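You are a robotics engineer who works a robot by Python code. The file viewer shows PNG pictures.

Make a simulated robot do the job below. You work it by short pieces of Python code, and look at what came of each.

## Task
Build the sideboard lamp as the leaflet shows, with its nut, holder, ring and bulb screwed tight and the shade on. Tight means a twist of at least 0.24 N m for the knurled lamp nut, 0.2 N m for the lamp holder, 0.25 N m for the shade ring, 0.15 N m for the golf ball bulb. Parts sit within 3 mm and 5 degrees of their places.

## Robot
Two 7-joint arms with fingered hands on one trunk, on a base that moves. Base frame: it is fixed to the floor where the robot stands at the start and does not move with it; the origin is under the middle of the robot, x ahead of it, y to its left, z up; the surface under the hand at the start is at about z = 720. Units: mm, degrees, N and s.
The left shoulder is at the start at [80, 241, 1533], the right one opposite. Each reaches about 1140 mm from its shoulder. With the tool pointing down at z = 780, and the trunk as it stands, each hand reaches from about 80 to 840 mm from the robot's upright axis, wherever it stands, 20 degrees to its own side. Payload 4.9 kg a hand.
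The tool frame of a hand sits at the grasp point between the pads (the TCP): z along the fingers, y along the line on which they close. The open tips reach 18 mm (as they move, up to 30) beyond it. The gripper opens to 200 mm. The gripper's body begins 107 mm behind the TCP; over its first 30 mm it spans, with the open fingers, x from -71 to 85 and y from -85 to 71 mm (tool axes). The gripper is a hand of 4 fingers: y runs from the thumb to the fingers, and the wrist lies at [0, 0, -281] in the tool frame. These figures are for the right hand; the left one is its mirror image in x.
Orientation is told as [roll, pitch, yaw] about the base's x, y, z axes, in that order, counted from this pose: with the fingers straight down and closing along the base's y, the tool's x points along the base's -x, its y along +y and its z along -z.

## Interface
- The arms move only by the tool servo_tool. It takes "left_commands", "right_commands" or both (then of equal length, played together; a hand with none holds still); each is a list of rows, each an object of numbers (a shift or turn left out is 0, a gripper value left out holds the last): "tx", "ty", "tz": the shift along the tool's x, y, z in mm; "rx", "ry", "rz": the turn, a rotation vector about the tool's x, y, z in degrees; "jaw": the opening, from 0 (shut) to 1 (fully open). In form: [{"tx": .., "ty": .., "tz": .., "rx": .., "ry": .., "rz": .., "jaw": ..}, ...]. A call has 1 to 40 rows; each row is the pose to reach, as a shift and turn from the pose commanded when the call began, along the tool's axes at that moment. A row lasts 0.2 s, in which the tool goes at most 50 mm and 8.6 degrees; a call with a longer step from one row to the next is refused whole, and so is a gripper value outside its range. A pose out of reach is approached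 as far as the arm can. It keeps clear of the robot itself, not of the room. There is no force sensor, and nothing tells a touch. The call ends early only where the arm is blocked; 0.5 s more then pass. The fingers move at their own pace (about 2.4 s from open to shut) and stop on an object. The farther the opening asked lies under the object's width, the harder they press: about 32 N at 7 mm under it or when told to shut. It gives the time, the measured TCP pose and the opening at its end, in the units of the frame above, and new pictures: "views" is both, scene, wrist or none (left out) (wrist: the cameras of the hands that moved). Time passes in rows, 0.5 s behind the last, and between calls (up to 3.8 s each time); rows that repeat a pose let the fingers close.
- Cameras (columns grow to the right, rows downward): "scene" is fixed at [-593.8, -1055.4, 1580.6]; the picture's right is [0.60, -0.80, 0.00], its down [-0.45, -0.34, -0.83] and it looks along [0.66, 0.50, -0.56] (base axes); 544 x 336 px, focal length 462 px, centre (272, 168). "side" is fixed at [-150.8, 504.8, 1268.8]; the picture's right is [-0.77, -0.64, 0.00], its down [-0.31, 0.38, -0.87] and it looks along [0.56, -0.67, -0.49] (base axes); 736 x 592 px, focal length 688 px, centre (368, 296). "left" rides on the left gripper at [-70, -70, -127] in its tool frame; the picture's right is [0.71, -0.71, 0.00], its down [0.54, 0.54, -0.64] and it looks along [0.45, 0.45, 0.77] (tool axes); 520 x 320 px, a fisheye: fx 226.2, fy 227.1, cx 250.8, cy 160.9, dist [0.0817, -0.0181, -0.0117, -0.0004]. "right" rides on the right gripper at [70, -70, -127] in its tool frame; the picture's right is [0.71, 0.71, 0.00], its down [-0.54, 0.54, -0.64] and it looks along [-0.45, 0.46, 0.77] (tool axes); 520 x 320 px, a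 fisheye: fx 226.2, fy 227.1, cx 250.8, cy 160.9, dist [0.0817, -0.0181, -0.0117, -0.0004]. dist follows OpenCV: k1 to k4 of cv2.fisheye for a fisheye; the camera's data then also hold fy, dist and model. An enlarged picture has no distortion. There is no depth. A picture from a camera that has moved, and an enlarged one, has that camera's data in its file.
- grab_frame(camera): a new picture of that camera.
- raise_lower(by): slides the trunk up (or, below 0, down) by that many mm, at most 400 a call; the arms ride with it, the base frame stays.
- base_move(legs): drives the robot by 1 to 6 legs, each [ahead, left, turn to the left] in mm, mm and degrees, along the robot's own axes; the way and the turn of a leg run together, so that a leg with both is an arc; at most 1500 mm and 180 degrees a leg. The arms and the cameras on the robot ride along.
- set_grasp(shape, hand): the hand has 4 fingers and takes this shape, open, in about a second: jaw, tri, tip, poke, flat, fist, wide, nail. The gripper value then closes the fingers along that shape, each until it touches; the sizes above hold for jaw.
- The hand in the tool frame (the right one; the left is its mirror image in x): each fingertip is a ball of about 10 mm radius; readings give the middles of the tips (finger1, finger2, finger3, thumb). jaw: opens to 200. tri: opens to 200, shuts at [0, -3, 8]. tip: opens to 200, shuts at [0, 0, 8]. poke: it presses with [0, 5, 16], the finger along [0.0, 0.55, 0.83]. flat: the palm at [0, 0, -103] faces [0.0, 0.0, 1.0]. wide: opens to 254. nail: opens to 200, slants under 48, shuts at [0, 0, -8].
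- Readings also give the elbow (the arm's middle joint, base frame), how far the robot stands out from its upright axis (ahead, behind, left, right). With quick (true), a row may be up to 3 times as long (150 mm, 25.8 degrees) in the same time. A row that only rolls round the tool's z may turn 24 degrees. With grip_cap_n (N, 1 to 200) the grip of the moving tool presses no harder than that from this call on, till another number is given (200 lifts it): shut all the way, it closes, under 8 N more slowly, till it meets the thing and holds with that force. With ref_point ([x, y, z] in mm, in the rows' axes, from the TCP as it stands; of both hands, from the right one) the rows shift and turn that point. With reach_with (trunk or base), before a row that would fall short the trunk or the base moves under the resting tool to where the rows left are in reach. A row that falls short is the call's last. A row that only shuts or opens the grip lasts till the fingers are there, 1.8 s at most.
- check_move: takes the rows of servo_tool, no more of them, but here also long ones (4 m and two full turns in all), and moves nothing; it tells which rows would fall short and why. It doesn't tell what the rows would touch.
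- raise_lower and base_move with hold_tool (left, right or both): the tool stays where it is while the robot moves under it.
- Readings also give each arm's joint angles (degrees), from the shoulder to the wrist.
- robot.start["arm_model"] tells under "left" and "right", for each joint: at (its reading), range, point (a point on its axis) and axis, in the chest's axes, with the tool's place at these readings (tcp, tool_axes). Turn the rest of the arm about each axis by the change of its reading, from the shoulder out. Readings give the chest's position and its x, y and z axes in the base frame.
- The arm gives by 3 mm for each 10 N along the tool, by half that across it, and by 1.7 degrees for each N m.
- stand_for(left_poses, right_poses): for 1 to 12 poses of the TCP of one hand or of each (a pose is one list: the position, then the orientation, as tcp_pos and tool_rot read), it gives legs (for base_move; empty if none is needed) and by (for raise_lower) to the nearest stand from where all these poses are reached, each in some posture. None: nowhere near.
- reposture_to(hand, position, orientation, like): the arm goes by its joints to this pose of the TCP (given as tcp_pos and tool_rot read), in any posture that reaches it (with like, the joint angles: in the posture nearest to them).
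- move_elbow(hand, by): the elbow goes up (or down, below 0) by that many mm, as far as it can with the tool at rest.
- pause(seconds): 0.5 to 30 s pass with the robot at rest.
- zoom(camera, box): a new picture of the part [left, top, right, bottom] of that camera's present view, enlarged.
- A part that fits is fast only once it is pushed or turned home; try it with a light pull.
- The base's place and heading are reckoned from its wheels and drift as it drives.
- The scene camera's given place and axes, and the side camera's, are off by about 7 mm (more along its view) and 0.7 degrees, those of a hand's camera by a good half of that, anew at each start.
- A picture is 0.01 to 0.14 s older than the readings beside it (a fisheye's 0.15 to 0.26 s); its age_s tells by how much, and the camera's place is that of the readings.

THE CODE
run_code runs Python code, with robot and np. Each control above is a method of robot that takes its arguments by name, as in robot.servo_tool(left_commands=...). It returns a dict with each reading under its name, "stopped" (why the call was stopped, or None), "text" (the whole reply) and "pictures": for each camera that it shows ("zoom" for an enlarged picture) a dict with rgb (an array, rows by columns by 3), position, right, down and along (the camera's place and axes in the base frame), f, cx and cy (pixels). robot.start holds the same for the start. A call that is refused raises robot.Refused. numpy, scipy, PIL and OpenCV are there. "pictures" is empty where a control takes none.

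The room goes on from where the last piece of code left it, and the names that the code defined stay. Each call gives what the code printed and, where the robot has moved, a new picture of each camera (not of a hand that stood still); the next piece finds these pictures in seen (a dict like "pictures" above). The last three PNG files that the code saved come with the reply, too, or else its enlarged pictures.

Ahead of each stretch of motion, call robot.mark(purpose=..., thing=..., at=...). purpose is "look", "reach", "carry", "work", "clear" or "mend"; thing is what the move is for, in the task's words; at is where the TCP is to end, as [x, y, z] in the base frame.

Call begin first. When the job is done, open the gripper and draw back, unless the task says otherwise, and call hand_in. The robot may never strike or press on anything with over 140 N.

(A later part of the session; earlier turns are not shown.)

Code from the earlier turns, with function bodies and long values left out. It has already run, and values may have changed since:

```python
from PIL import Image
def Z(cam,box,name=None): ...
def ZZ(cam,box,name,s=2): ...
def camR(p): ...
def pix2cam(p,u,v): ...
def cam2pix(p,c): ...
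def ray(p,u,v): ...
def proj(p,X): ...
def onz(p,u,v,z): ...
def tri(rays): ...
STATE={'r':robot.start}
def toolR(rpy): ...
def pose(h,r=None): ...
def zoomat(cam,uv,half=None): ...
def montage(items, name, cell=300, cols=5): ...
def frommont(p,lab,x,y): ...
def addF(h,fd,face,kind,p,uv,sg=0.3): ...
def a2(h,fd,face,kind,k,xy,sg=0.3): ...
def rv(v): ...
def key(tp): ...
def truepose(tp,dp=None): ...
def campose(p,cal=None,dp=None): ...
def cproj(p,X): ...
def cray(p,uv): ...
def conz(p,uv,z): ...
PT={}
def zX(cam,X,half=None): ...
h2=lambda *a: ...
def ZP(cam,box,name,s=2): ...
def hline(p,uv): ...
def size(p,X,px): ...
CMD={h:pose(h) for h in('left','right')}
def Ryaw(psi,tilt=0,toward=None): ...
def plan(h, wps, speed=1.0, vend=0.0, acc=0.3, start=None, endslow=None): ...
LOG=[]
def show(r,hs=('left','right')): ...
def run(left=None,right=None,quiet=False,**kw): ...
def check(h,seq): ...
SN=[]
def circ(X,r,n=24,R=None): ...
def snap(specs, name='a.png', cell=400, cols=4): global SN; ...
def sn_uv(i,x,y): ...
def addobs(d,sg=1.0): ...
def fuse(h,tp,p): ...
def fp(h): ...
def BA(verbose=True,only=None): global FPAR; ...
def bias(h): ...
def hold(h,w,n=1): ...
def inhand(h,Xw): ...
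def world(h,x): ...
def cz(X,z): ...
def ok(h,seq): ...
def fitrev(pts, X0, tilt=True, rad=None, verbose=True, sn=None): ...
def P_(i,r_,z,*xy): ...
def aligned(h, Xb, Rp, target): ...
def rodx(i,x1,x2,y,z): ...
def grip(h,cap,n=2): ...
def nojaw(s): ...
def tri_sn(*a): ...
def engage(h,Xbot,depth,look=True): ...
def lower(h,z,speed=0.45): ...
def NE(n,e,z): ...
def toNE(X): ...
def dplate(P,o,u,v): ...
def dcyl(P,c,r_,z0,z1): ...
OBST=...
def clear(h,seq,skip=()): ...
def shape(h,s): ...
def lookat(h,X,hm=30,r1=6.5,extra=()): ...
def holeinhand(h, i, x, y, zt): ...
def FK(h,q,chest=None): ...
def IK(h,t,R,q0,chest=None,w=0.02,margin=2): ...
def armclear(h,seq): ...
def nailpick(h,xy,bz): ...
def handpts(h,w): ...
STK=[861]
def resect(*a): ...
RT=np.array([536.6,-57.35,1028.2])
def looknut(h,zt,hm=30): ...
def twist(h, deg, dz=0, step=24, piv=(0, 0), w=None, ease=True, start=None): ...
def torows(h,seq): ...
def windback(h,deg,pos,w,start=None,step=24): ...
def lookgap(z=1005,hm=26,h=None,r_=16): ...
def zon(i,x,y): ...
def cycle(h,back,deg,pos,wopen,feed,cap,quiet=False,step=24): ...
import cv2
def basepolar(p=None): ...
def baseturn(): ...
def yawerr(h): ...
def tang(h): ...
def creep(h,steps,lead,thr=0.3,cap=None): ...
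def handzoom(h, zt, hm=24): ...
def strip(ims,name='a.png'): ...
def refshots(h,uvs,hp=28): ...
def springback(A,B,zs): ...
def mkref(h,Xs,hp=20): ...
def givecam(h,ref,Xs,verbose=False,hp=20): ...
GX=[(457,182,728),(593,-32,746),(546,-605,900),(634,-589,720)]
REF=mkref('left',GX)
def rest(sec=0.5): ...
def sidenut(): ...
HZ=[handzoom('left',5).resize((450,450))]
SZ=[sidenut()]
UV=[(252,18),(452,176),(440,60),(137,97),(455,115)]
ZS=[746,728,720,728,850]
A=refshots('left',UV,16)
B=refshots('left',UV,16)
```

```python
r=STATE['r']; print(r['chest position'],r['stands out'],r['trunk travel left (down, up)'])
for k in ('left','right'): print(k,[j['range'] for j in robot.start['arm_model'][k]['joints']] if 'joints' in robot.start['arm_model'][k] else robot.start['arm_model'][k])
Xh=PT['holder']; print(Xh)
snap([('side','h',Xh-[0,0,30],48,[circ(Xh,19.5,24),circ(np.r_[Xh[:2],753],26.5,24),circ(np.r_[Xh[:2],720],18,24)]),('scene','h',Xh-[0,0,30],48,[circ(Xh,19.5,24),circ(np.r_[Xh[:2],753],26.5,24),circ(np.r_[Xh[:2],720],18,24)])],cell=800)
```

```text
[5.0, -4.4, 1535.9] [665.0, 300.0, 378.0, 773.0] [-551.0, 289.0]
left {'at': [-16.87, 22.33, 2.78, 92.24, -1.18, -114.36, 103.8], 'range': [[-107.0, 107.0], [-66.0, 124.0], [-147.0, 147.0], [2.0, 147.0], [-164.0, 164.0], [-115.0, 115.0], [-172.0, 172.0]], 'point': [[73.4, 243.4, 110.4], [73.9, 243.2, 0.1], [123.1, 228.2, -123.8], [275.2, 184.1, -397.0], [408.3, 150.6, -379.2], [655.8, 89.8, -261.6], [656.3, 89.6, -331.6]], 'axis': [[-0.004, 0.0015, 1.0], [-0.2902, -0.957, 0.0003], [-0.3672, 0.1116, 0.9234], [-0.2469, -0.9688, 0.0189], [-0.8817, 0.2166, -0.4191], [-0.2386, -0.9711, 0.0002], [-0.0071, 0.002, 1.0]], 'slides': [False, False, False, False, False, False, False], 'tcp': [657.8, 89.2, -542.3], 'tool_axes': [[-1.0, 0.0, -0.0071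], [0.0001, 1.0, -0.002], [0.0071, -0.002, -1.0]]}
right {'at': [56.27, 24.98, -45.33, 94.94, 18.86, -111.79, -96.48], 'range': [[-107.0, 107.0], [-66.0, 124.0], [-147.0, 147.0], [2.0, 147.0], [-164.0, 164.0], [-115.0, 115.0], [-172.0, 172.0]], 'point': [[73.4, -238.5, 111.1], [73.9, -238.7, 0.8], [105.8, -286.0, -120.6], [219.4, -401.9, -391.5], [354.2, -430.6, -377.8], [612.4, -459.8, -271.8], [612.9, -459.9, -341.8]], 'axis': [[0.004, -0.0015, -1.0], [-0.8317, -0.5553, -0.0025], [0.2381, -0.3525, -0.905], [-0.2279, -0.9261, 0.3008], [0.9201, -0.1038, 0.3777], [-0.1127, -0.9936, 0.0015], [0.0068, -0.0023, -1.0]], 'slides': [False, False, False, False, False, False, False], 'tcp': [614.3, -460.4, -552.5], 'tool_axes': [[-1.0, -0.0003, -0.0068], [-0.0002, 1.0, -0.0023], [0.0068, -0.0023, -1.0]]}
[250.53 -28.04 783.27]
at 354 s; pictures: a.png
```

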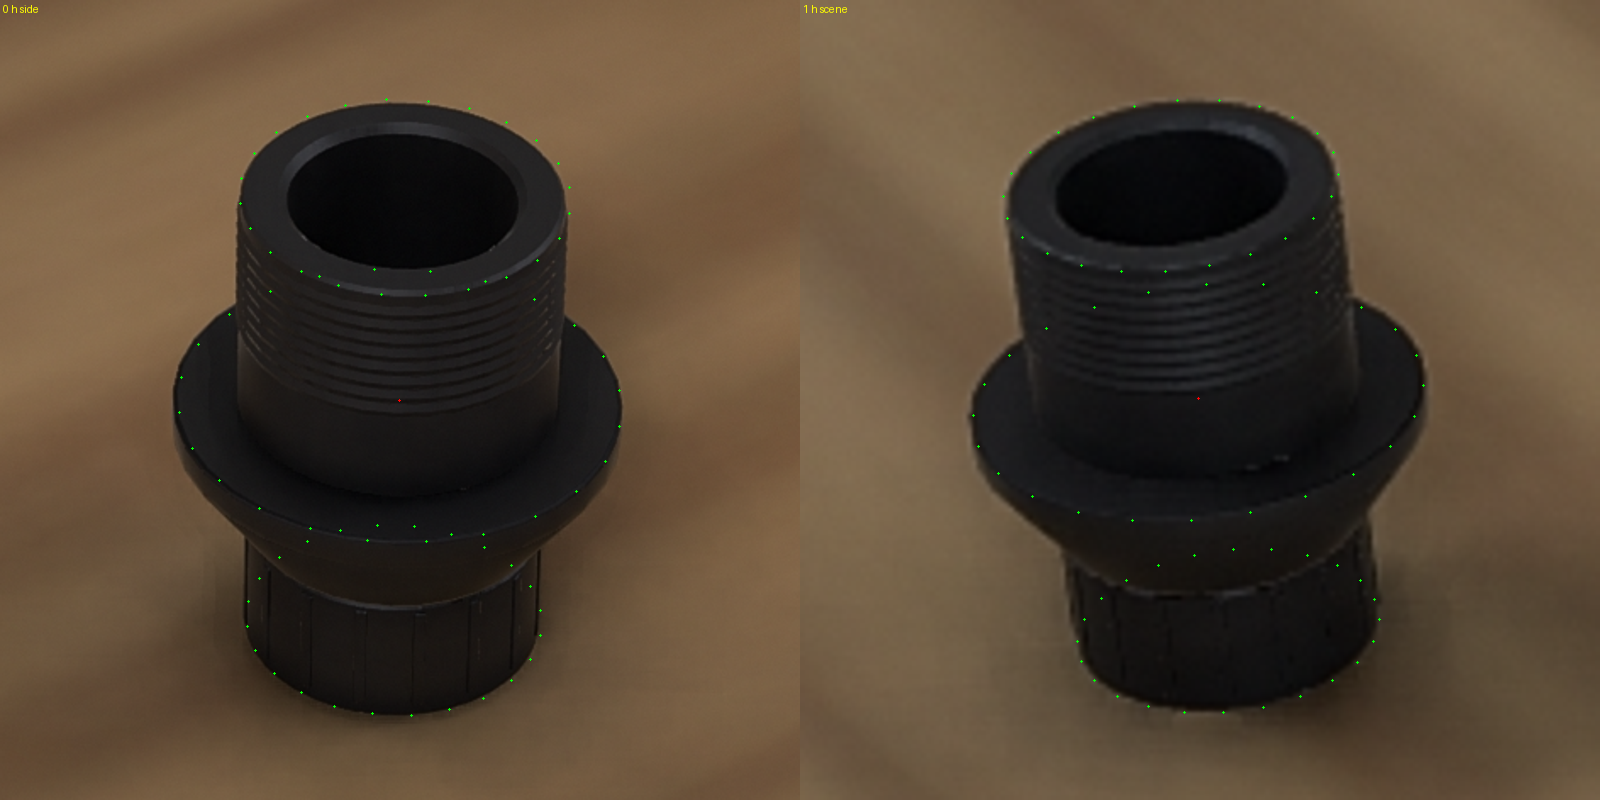

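```python
qL=np.array(STATE['r']['left_joint angles']); qR=np.array(STATE['r']['right_joint angles']); c0=np.array(STATE['r']['chest position'])
qLr=np.array([23,56,-91,106,57,-98,151.]); qRr=np.array([38,63,-100,115,61,-92,-11.])
for dz in (0,60,120,180):
    c=c0+[0,0,dz]; print('trunk',dz)
    for name,h,p,y,q0 in [('holder','left',(250,-28,776),-220,qL*[1,1,1,1,1,1,0]),('rod1100','left',(537,-58,1100),-20,qLr),('rod1066','left',(537,-58,1066),-340,qL),('ring','left',(452,179,740),-120,qLr*[1,1,1,1,1,1,0]),('carrier','right',(213,-705,740),0,qR),('bulb','right',(351,-554,795),0,qR),('rod1160','right',(537,-58,1160),0,qRr),('shade1290','right',(480,-140,1290),0,qRr)]:
        q,e,el=IK(h,np.array(p,float),Ryaw(y),q0,c); print('  ',name,e,q.round(0),el.round(0))
```

```text
trunk 0
   holder 0.0 [   3.   63. -142.  108.   40.  -58.    4.] [ 462.  231. 1301.]
   rod1100 0.0 [  22.   59.  -86.  109.   62. -103.  153.] [ 453.  342. 1310.]
   rod1066 0.0 [  14.   93. -118.  107.   84.  -63. -156.] [ 523.  309. 1539.]
   ring 0.0 [  64.   44. -128.   96.   36.  -69.   29.] [ 237.  487. 1197.]
   carrier 3.5 [ 105.   72. -145.   81.   71.  -36.  -95.] [  -6. -650. 1365.]
   bulb 0.0 [  95.   71. -139.  100.   55.  -50.  -64.] [  68. -657. 1361.]
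   rod1160 0.0 [  36.   70.  -90.  120.   72. -100.   -8.] [ 442. -458. 1382.]
   shade1290 0.0 [  46.   79.  -78.  134.   90. -106.   -4.] [ 413. -533. 1455.]
trunk 60
   holder 0.0 [   1.   58. -144.   98.   39.  -54.    2.] [ 439.  223. 1328.]
   rod1100 0.0 [ 23.  56. -91. 106.  57. -98. 151.] [ 437.  343. 1346.]
   rod1066 0.0 [  12.   89. -122.  103.   80.  -59. -156.] [ 523.  295. 1564.]
   ring 0.0 [  61.   40. -128.   85.   35.  -63.   26.] [ 236.  459. 1238.]
   carrier 0.0 [ 105.   64. -143.   71.   72.  -34. -101.] [   3. -623. 1369.]
   bulb 0.0 [  93.   65. -140.   91.   54.  -46.  -66.] [  83. -637. 1381.]
   rod1160 0.0 [ 37.  66. -95. 117.  66. -96. -10.] [ 428. -457. 1412.]
   shade1290 0.0 [  48.   74.  -86.  134.   81. -104.   -6.] [ 398. -535. 1475.]
trunk 120
   holder 0.0 [  -1.   52. -144.   88.   38.  -48.   -1.] [ 411.  211. 1355.]
   rod1100 0.0 [ 23.  53. -95. 101.  53. -93. 149.] [ 423.  341. 1386.]
   rod1066 0.0 [  10.   84. -126.   98.   77.  -56. -156.] [ 521.  281. 1586.]
   ring 0.0 [  58.   35. -125.   73.   34.  -57.   22.] [ 234.  422. 1277.]
   carrier 0.0 [ 105.   54. -137.   57.   73.  -35. -113.] [  19. -581. 1366.]
   bulb 0.0 [  91.   59. -141.   80.   55.  -42.  -70.] [ 100. -612. 1401.]
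   rod1160 0.0 [  38.   63. -101.  114.   61.  -92.  -12.] [ 415. -455. 1446.]
   shade1290 0.0 [  50.   70.  -93.  133.   73. -101.   -8.] [ 382. -537. 1503.]
trunk 180
   holder 0.0 [  -4.   46. -144.   75.   40.  -42.   -4.] [ 377.  194. 1384.]
   rod1100 0.0 [ 23.  50. -98.  95.  50. -87. 146.] [ 409.  334. 1427.]
   rod1066 0.0 [   8.   79. -129.   92.   75.  -53. -157.] [ 514.  265. 1606.]
   ring 0.0 [  51.   29. -118.   58.   34.  -49.   16.] [ 232.  371. 1315.]
   carrier 0.1 [  99.   42. -124.   35.   77.  -35. -132.] [  70. -524. 1366.]
   bulb 0.0 [  88.   53. -140.   67.   57.  -37.  -76.] [ 119. -577. 1419.]
   rod1160 0.0 [  38.   60. -105.  109.   57.  -87.  -14.] [ 403. -448. 1483.]
   shade1290 0.0 [  51.   68. -100.  130.   66.  -97.  -11.] [ 367. -538. 1538.]
at 354 s; pictures: none, as the robot has not moved
```

```python
robot.mark(purpose='clear',thing='knurled lamp nut',at=[537,-58,1072])
r=robot.raise_lower(by=60); STATE['r']=r
for h in CMD: CMD[h]=(CMD[h][0]+[0,0,60],CMD[h][1])
show(r)
STK[0]=1010
robot.mark(purpose='reach',thing='lamp holder',at=[250.3,-27.8,776])
s=plan('left',[([430,-45,1060],Ryaw(85),56,70),([251,-29.5,900],Ryaw(150),56,60),([251,-29.5,815],Ryaw(165),56)],speed=0.95)
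clear('left',s); print(len(s))
if ok('left',s):
    r=run(left=s); print(bias('left'))
    snap([('left','h',Xh,45,[circ(Xh,19.5,24)]),('side','h',Xh+[0,0,10],70),('scene','h',Xh+[0,0,10],70)],cell=600)
```

```text
left tcp [ 535.9  -56.8 1070.7] err [-1.6   2.3  -0.62] rot [0.2, 0.2, 44.1] rerr [0.   0.28 0.1 ] w 46.0 
   tips [[-32.8, 0.2, 7.8], [0.8, 32.6, 8.6], [33.0, -0.4, 8.3], [-0.1, -33.4, 7.7]] 
   q [12.9, 88.3, -120.6, 104.7, 79.5, -60.9, -131.0] elbow [524.1, 306.8, 1560.2]
right tcp [ 329.1 -468.8 1081.2] err [-0.9  1.2  1.2] rot [0.0, -0.1, 0.0] rerr [ 0.  -0.1  0. ] w 59.3 
   tips [[39.6, 0.0, 8.1], [-0.3, 39.4, 7.6], [-39.3, 0.3, 7.7], [0.7, -40.0, 7.8]] 
   q [100.6, 88.3, -128.5, 135.4, 59.0, -65.4, -47.7] elbow [31.3, -685.3, 1552.2]
t 354.9 chest [5.6, -2.7, 1594.5] stopped None
{'rod': (22.7, 3, [0.0, -35.0, 8.0]), 'holder': (13.8, 19, [0.0, -38.0, 8.0]), 'stack': (31.9, 5, [0.0, -42.0, 4.0])}
20
left tcp [250.2 -28.5 814. ] err [-0.8  1.  -1. ] rot [-0.1, 0.0, 165.2] rerr [ 0.1  -0.03  0.2 ] w 56.3 
   tips [[-37.5, -0.3, 8.1], [-0.4, 38.4, 7.6], [38.3, -0.3, 7.5], [-0.3, -37.8, 8.2]] 
   q [27.0, 43.9, -135.7, 105.6, 30.1, -73.6, 3.7] elbow [350.2, 346.5, 1245.7]
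t 359.3 chest [3.8, -2.7, 1590.0] stopped None
(array([-0.19,  1.7 , -0.55]), array([0.06, 0.  , 0.22]))
at 359 s; pictures: scene, right, left, side, a.png
```

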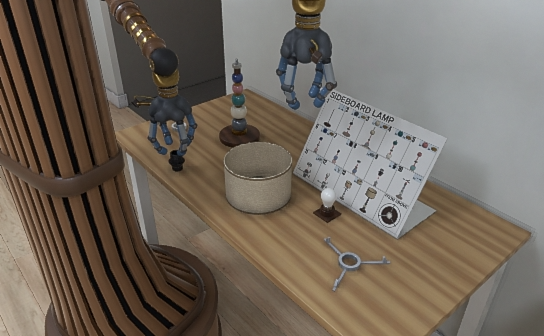

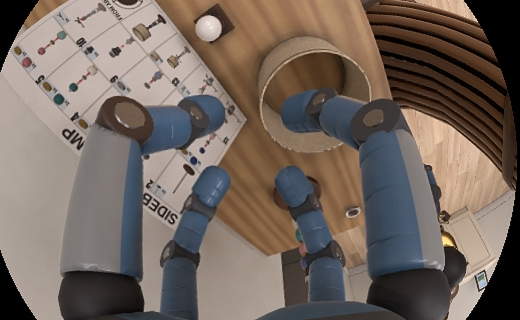

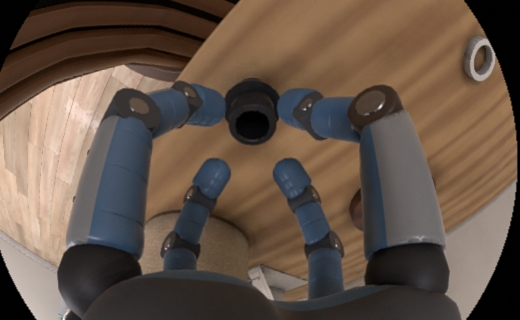

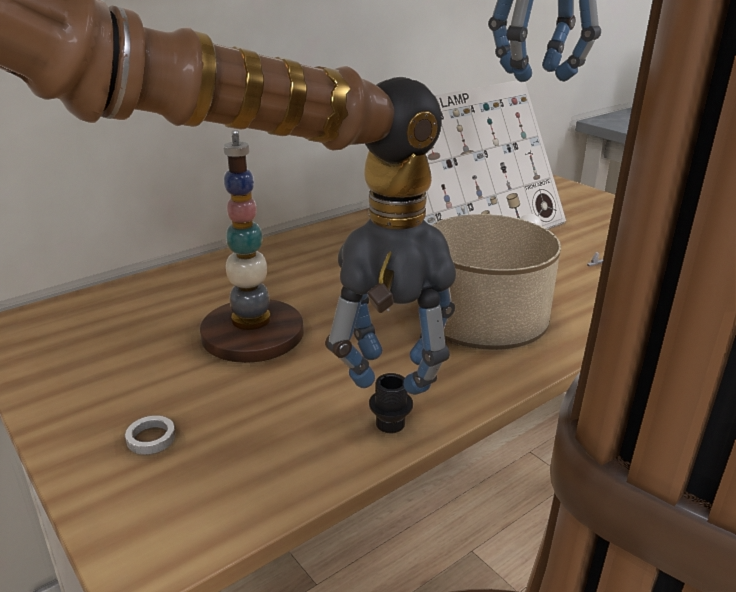

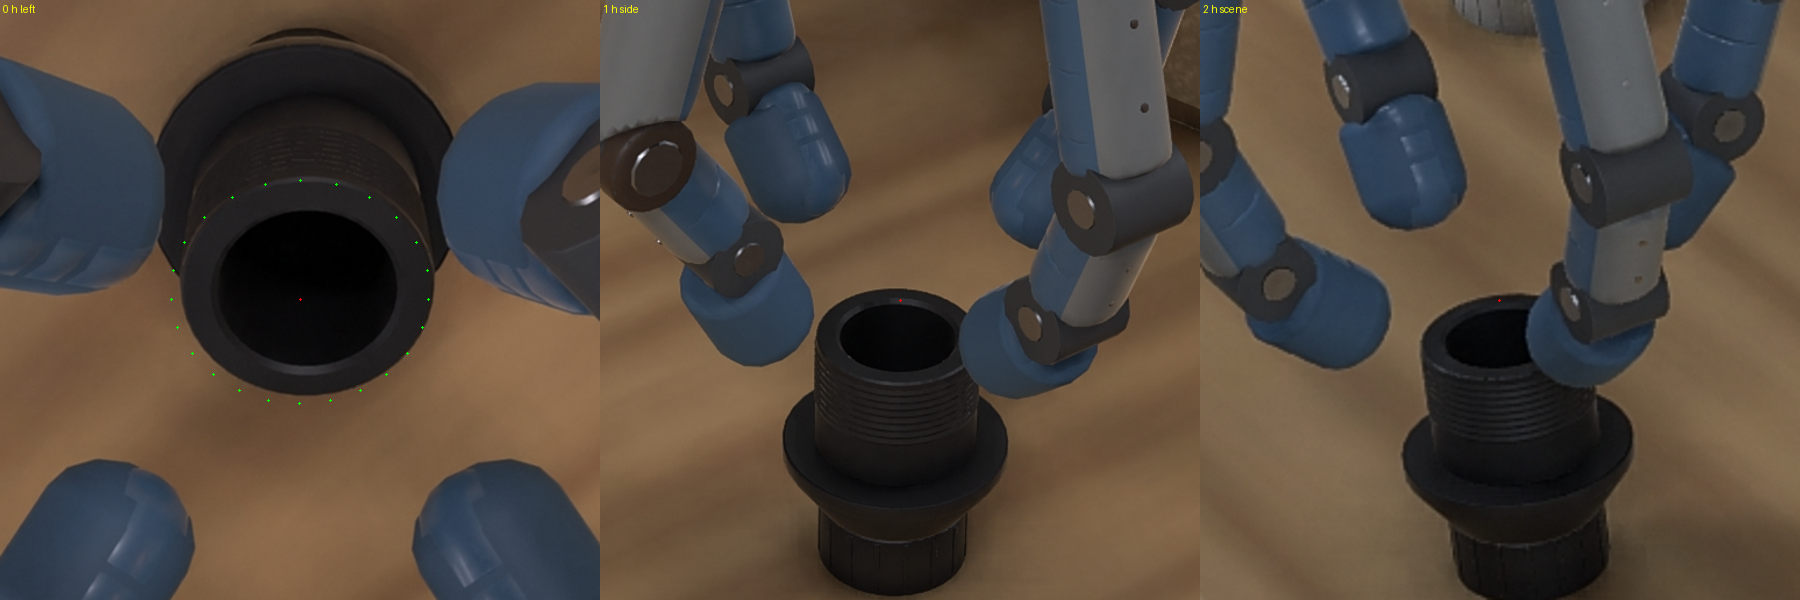

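```python
s=plan('left',[([250.4,-29.6,776.3],None,50)],speed=0.4,acc=0.2); t,R,_=s[-1]
r=run(left=s+[(t,R,0),(t,R,0),(t,R,0)],grip_cap_n=12,quiet=True); print(r['left_grip_width'],r['left_fingertips'])
robot.mark(purpose='carry',thing='lamp holder',at=[537,-58,1070])
OBST.pop('holder',None)
if 30<r['left_grip_width']<42:
    s=nojaw(plan('left',[([252,-29.6,900],Ryaw(-170),None,60),([370,-42,1110],Ryaw(-100),None,90),([537.5,-59.1,1112],Ryaw(-25),None,15),([537.5,-59.1,1090],Ryaw(-20),None)],speed=0.95))
    clear('left',s); print(len(s), 'min holder bottom near rod',min(t[2]-56 for t,_,_ in s if np.linalg.norm(t[:2]-RT[:2])<60))
    if ok('left',s):
        r=run(left=s); print(bias('left'))
        tt,RR=fp('left'); Xb=tt-[0,0,56]
        ov=[circ(Xb,18,24),circ(RT,3.5,12),circ(Xb+[0,0,33],26.5,24)]
        snap([('side','h',Xb+[0,0,22],48,ov),('scene','h',Xb+[0,0,22],48,ov)],cell=850)
```

```text
32.8 [[-25.2, -0.4, 7.8], [-0.2, 26.6, 7.3], [26.1, -0.1, 6.7], [-0.6, -25.5, 7.2]]
{}
27 min holder bottom near rod 1034.0
left tcp [ 537.2  -56.3 1090.6] err [-0.3  2.8  0.6] rot [-0.3, 0.0, -19.9] rerr [-0.28  0.1   0.1 ] w 33.4 
   tips [[-25.1, 0.4, 6.2], [-0.6, 24.4, 7.8], [26.1, -0.1, 6.7], [-0.6, -25.5, 7.2]] 
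   q [23.3, 51.2, -87.9, 106.3, 52.7, -101.4, 148.3] elbow [416.3, 336.3, 1314.0]
t 367.7 chest [5.4, -2.6, 1593.4] stopped None
(array([-0.18,  2.62,  1.46]), array([-0.29,  0.11,  0.04]))
at 368 s; pictures: scene, left, side, a.png
```

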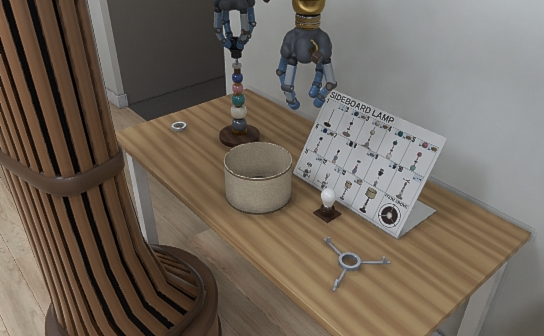

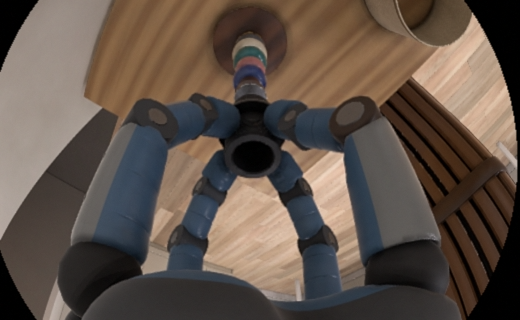

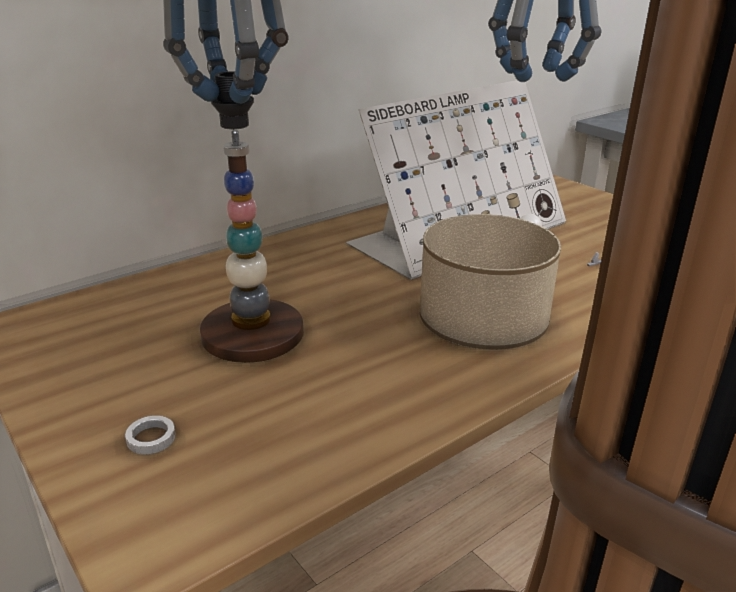

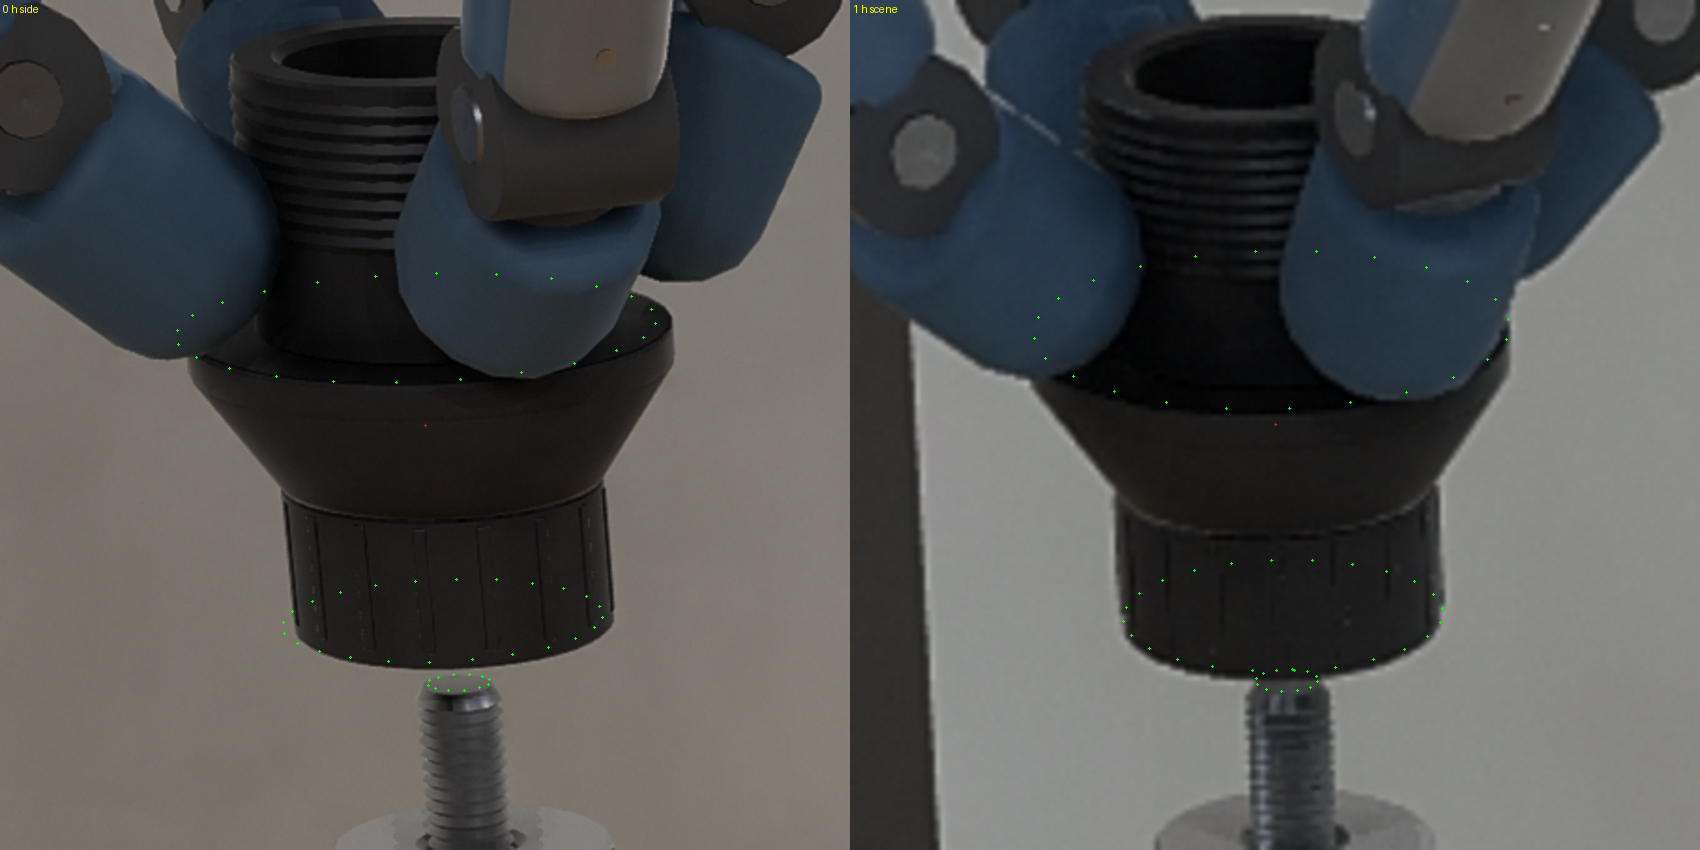

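```python
pts=P_(0,18,0.5,(294,628),(615,612),(455,668),(360,660),(560,650))+P_(1,18,0.5,(1122,622),(1445,612),(1280,681),(1180,665),(1390,660))+P_(0,26.5,33,(188,345),(673,322),(400,386))+P_(1,26.5,33,(1509,330),(1270,415))+P_(0,19.2,62.5,(230,62),(370,17),(380,92))+P_(1,19.2,62.5,(1081,82),(1250,14),(1250,122))
Xf,Rf=fitrev(pts,Xb); print(Xf-RT, inhand('left',Xf))
```

```text
fit [ 536.29  -57.46 1035.19   -0.37   -0.5 ] res [-0.17  0.02 -0.72 -0.38 -0.32 -0.17 -0.2  -0.75 -0.15 -0.33 -0.24 -0.41  0.24 -0.18  0.14  0.08 -0.82  0.44 -0.13 -0.59  0.89]
[-0.31 -0.11  6.99] [ 0.63 -0.96 56.28]
at 368 s; pictures: none, as the robot has not moved
```

```python
z0=CMD['left'][0][2]
r=engage('left',Xf-[0.3,0,0.3],12); rest()
def lookholder(zb,hm=48,cell=850):
    Xb=np.r_[RT[:2],zb]; ov=[circ(Xb,18,24),circ(np.r_[RT[:2],1009.6],15.5,24),circ(Xb+[0,0,33],26.5,24)]
    snap([('side','h',Xb+[0,0,22],hm,ov),('scene','h',Xb+[0,0,22],hm,ov)],cell=cell)
lookholder(1016.2)
```

```text
shift [ 0.61  0.11 -6.69]
left tcp [ 538.1  -55.8 1074.3] err [-0.01  3.19  2.99] rot [-0.3, -0.1, -20.0] rerr [-0.32  0.01 -0.  ] w 33.0 
   tips [[-25.8, -0.2, 8.2], [-0.6, 24.4, 7.8], [26.1, -0.1, 6.7], [-0.6, -25.5, 7.2]] 
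   q [23.7, 50.1, -88.8, 105.0, 51.3, -100.0, 147.2] elbow [413.0, 340.3, 1304.6]
t 369.3 chest [3.8, -3.9, 1592.7] stopped None
(array([-0.47,  2.63,  3.23]), array([-0.29,  0.04, -0.01]))
at 370 s; pictures: scene, left, side, a.png
```

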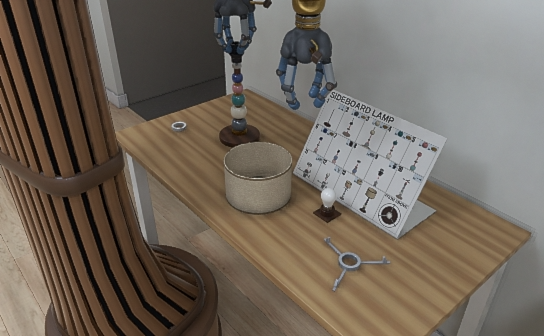

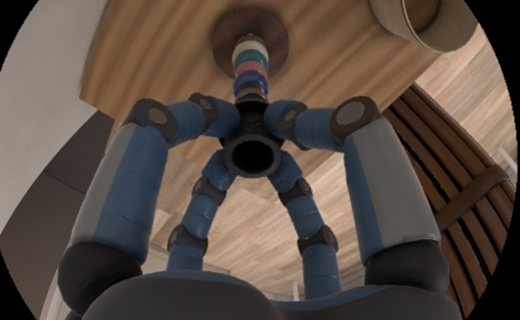

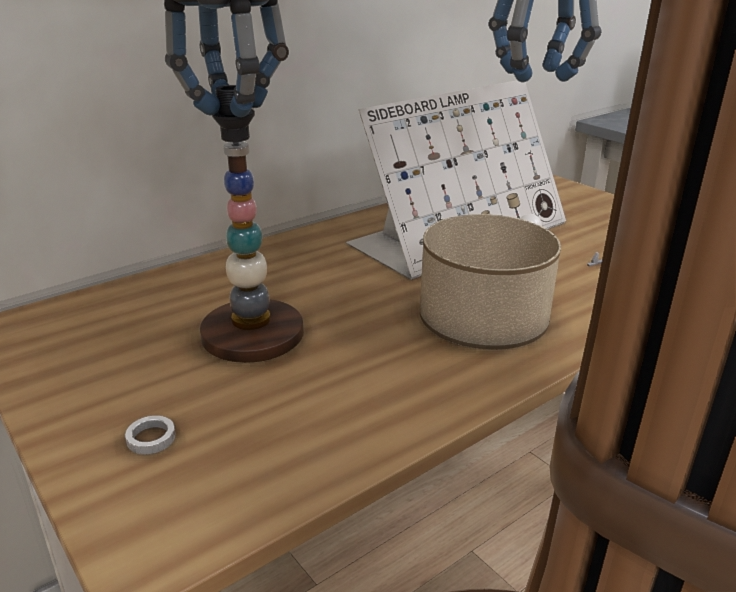

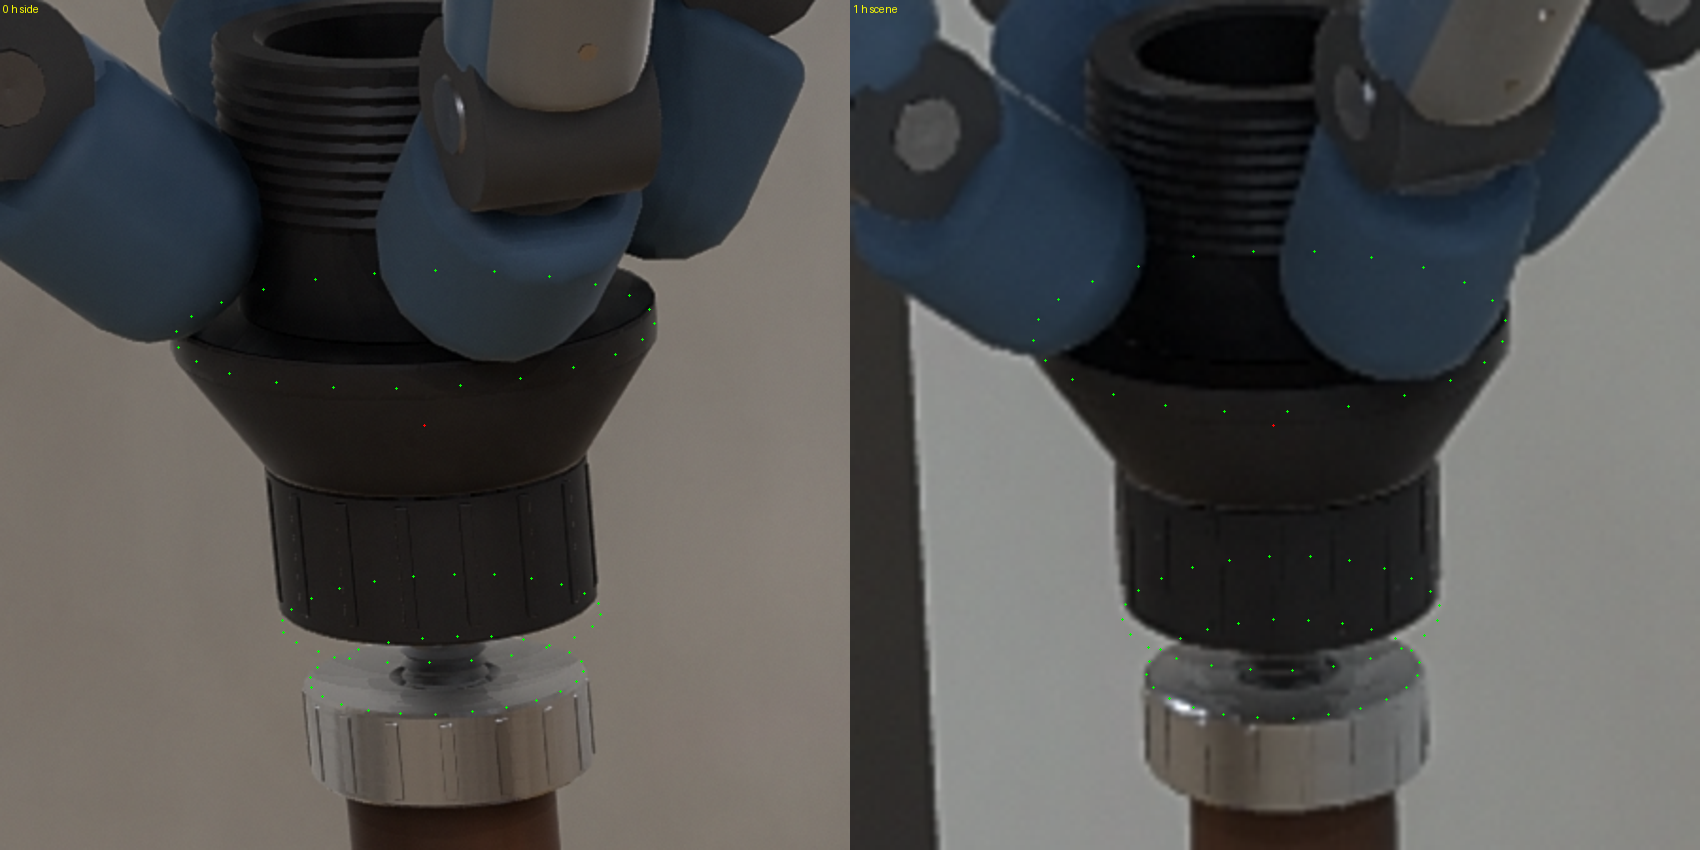

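```python
robot.mark(purpose='work',thing='lamp holder',at=[537,-58,1068])
t,R=CMD['left']; s=twist('left',320,dz=0.8); n=len(s); d=np.array([537.5,-59.4,t[2]])-t
s=[(p+d*min(1,(i+1)/3),Q,j) for i,(p,Q,j) in enumerate(s)]
r=run(left=s); print(bias('left')); lookholder(1017)
```

```text
left tcp [ 536.6  -57.3 1073.4] err [-0.9   2.1   2.89] rot [0.0, -0.3, 19.7] rerr [ 0.1  -0.28 -0.3 ] w 33.3 
   tips [[-25.1, 0.2, 7.6], [0.1, 26.4, 7.6], [26.1, -0.1, 6.7], [-0.6, -25.5, 7.2]] 
   q [13.1, 88.0, -120.0, 104.9, 78.9, -61.8, -155.0] elbow [523.2, 308.1, 1555.9]
t 373.4 chest [7.0, -4.2, 1592.4] stopped None
(array([-0.01,  2.62,  2.49]), array([ 0.12, -0.31, -0.28]))
at 373 s; pictures: scene, left, side, a.png
```

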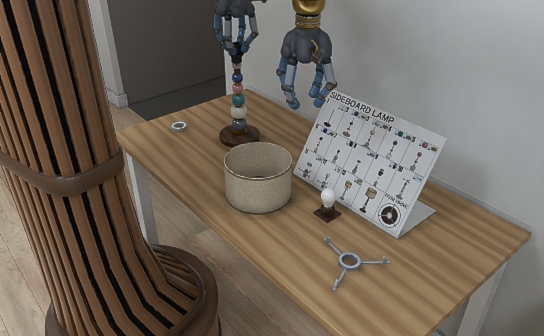

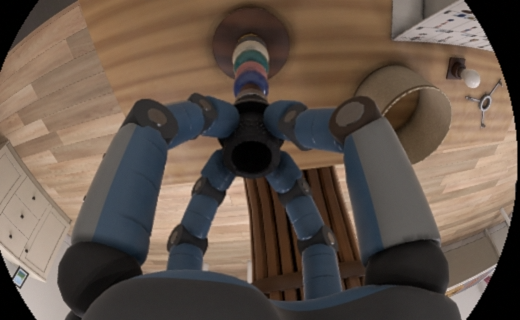

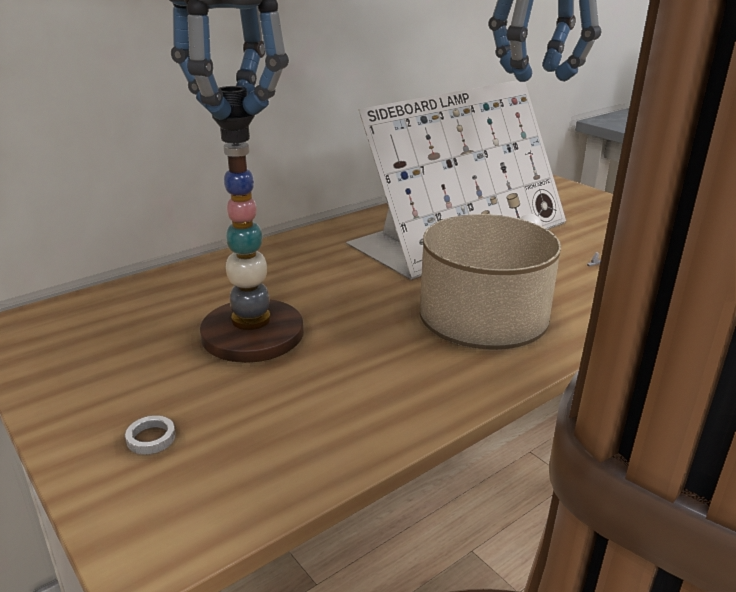

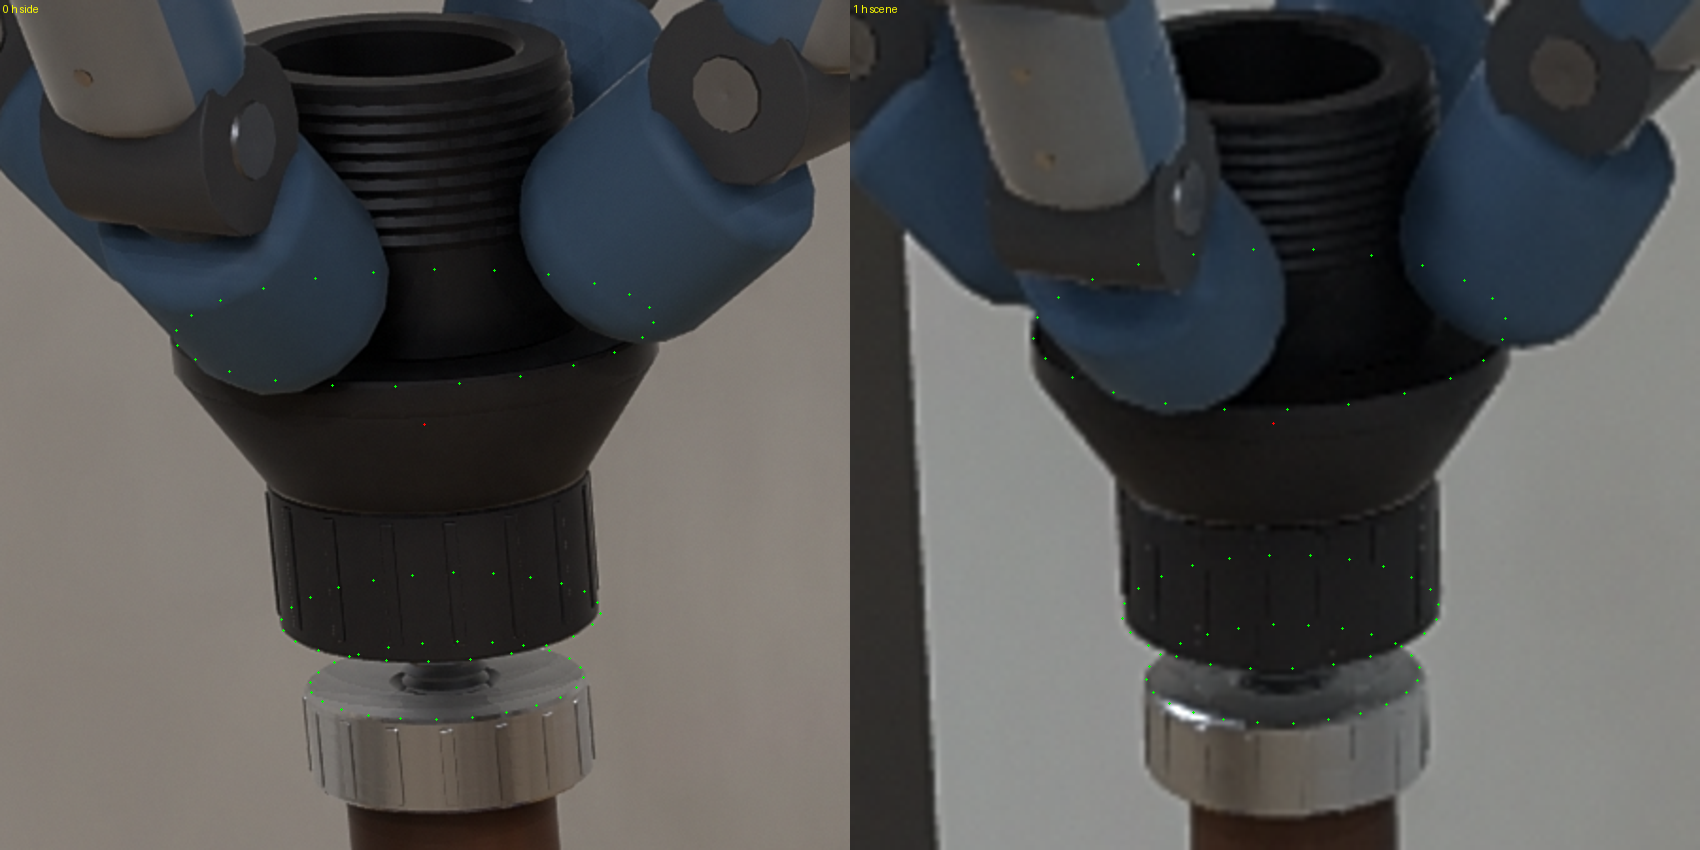

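```python
r=cycle('left',320,320,[537.3,-59.5,1071.5],49,1.35,11); print(bias('left')); lookholder(1015.55)
```

```text
left tcp [ 537.1  -56.9 1070.3] err [-0.2   2.6   0.15] rot [0.0, 0.1, 19.8] rerr [-0.03  0.09 -0.2 ] w 34.0 
   tips [[-26.6, -0.3, 7.4], [0.0, 25.5, 6.9], [25.5, -0.6, 8.1], [-0.6, -25.5, 7.2]] 
   q [13.0, 88.1, -120.3, 104.8, 79.3, -61.2, -155.1] elbow [522.0, 307.8, 1560.6]
t 382.7 chest [3.9, -4.3, 1593.7] stopped None
(array([-0.53,  2.55,  0.34]), array([ 0.  ,  0.05, -0.22]))
at 383 s; pictures: scene, side, a.png
```

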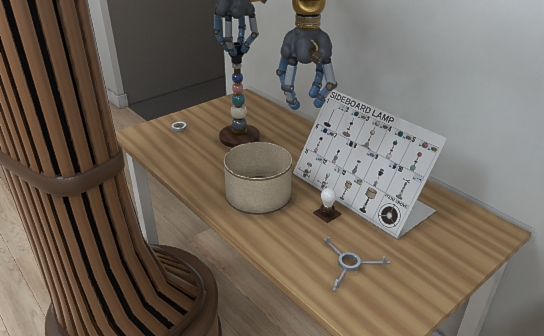

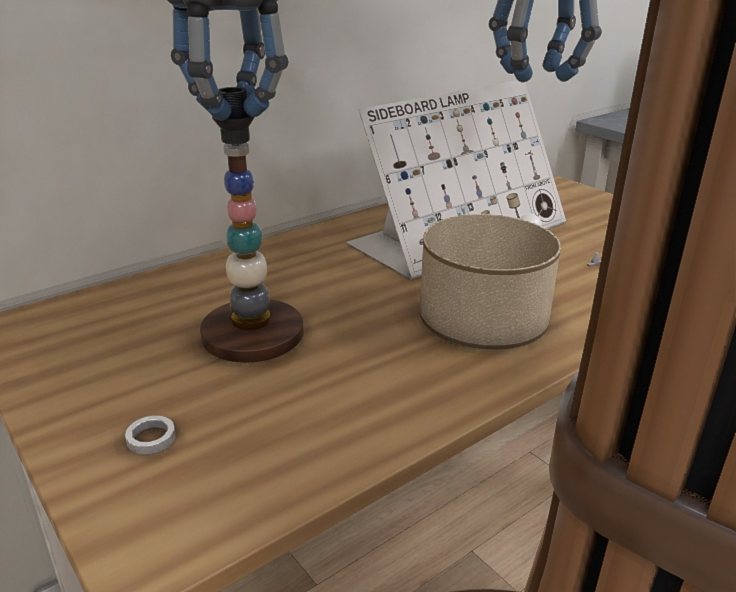

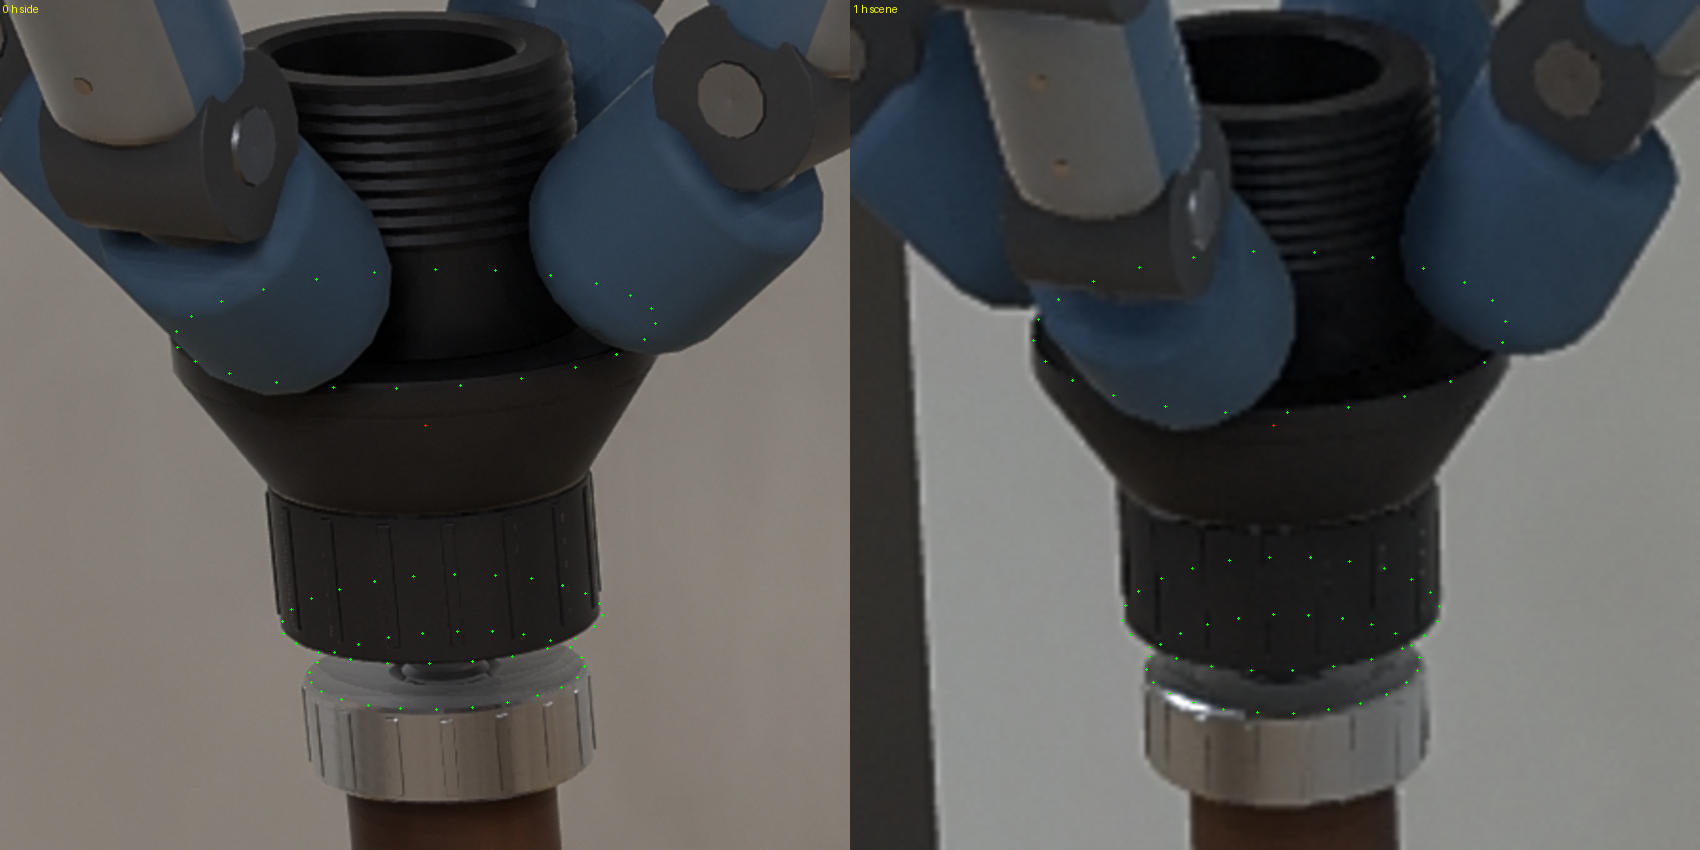

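```python
def footz():
    X=np.r_[RT[:2],1014]; snap([('side','h',X,24)],name='hz.png',cell=400); p=SN[0][1]
    o=campose(p)[0]; u=np.r_[(o-X)[:2],0]; u/=np.linalg.norm(u); zs=np.arange(1020,1005,-0.05); g=p['rgb'].astype(np.float32).mean(2); prof=0
    for a in np.arange(-30,31,5):
        v=rv([0,0,a])@u*17.8; uv=np.asarray(cproj(p,np.c_[np.tile(RT[:2]+v[:2],(len(zs),1)),zs])).astype(np.float32)
        prof=prof+cv2.remap(g,uv[None,:,0],uv[None,:,1],cv2.INTER_LINEAR)[0]
    prof/=13; lo=np.median(prof[:30]); k=np.argmax(prof>lo+18); return round(float(zs[k]),2)
zf=footz(); print(zf)
for k in range(1):
    r=cycle('left',320,320,[537.3,-59.5,CMD['left'][0][2]+0.3],49,1.35,11,quiet=True); z2=footz(); print('foot',z2,'adv',zf-z2,'yawerr',yawerr('left'),'tang',tang('left')); zf=z2
lookholder(1014.25)
```

```text
1015.6
foot 1014.2 adv 1.3999999999999773 yawerr 0.19982521322700947 tang 0.25
at 392 s; pictures: scene, side, hz.png, a.png
```

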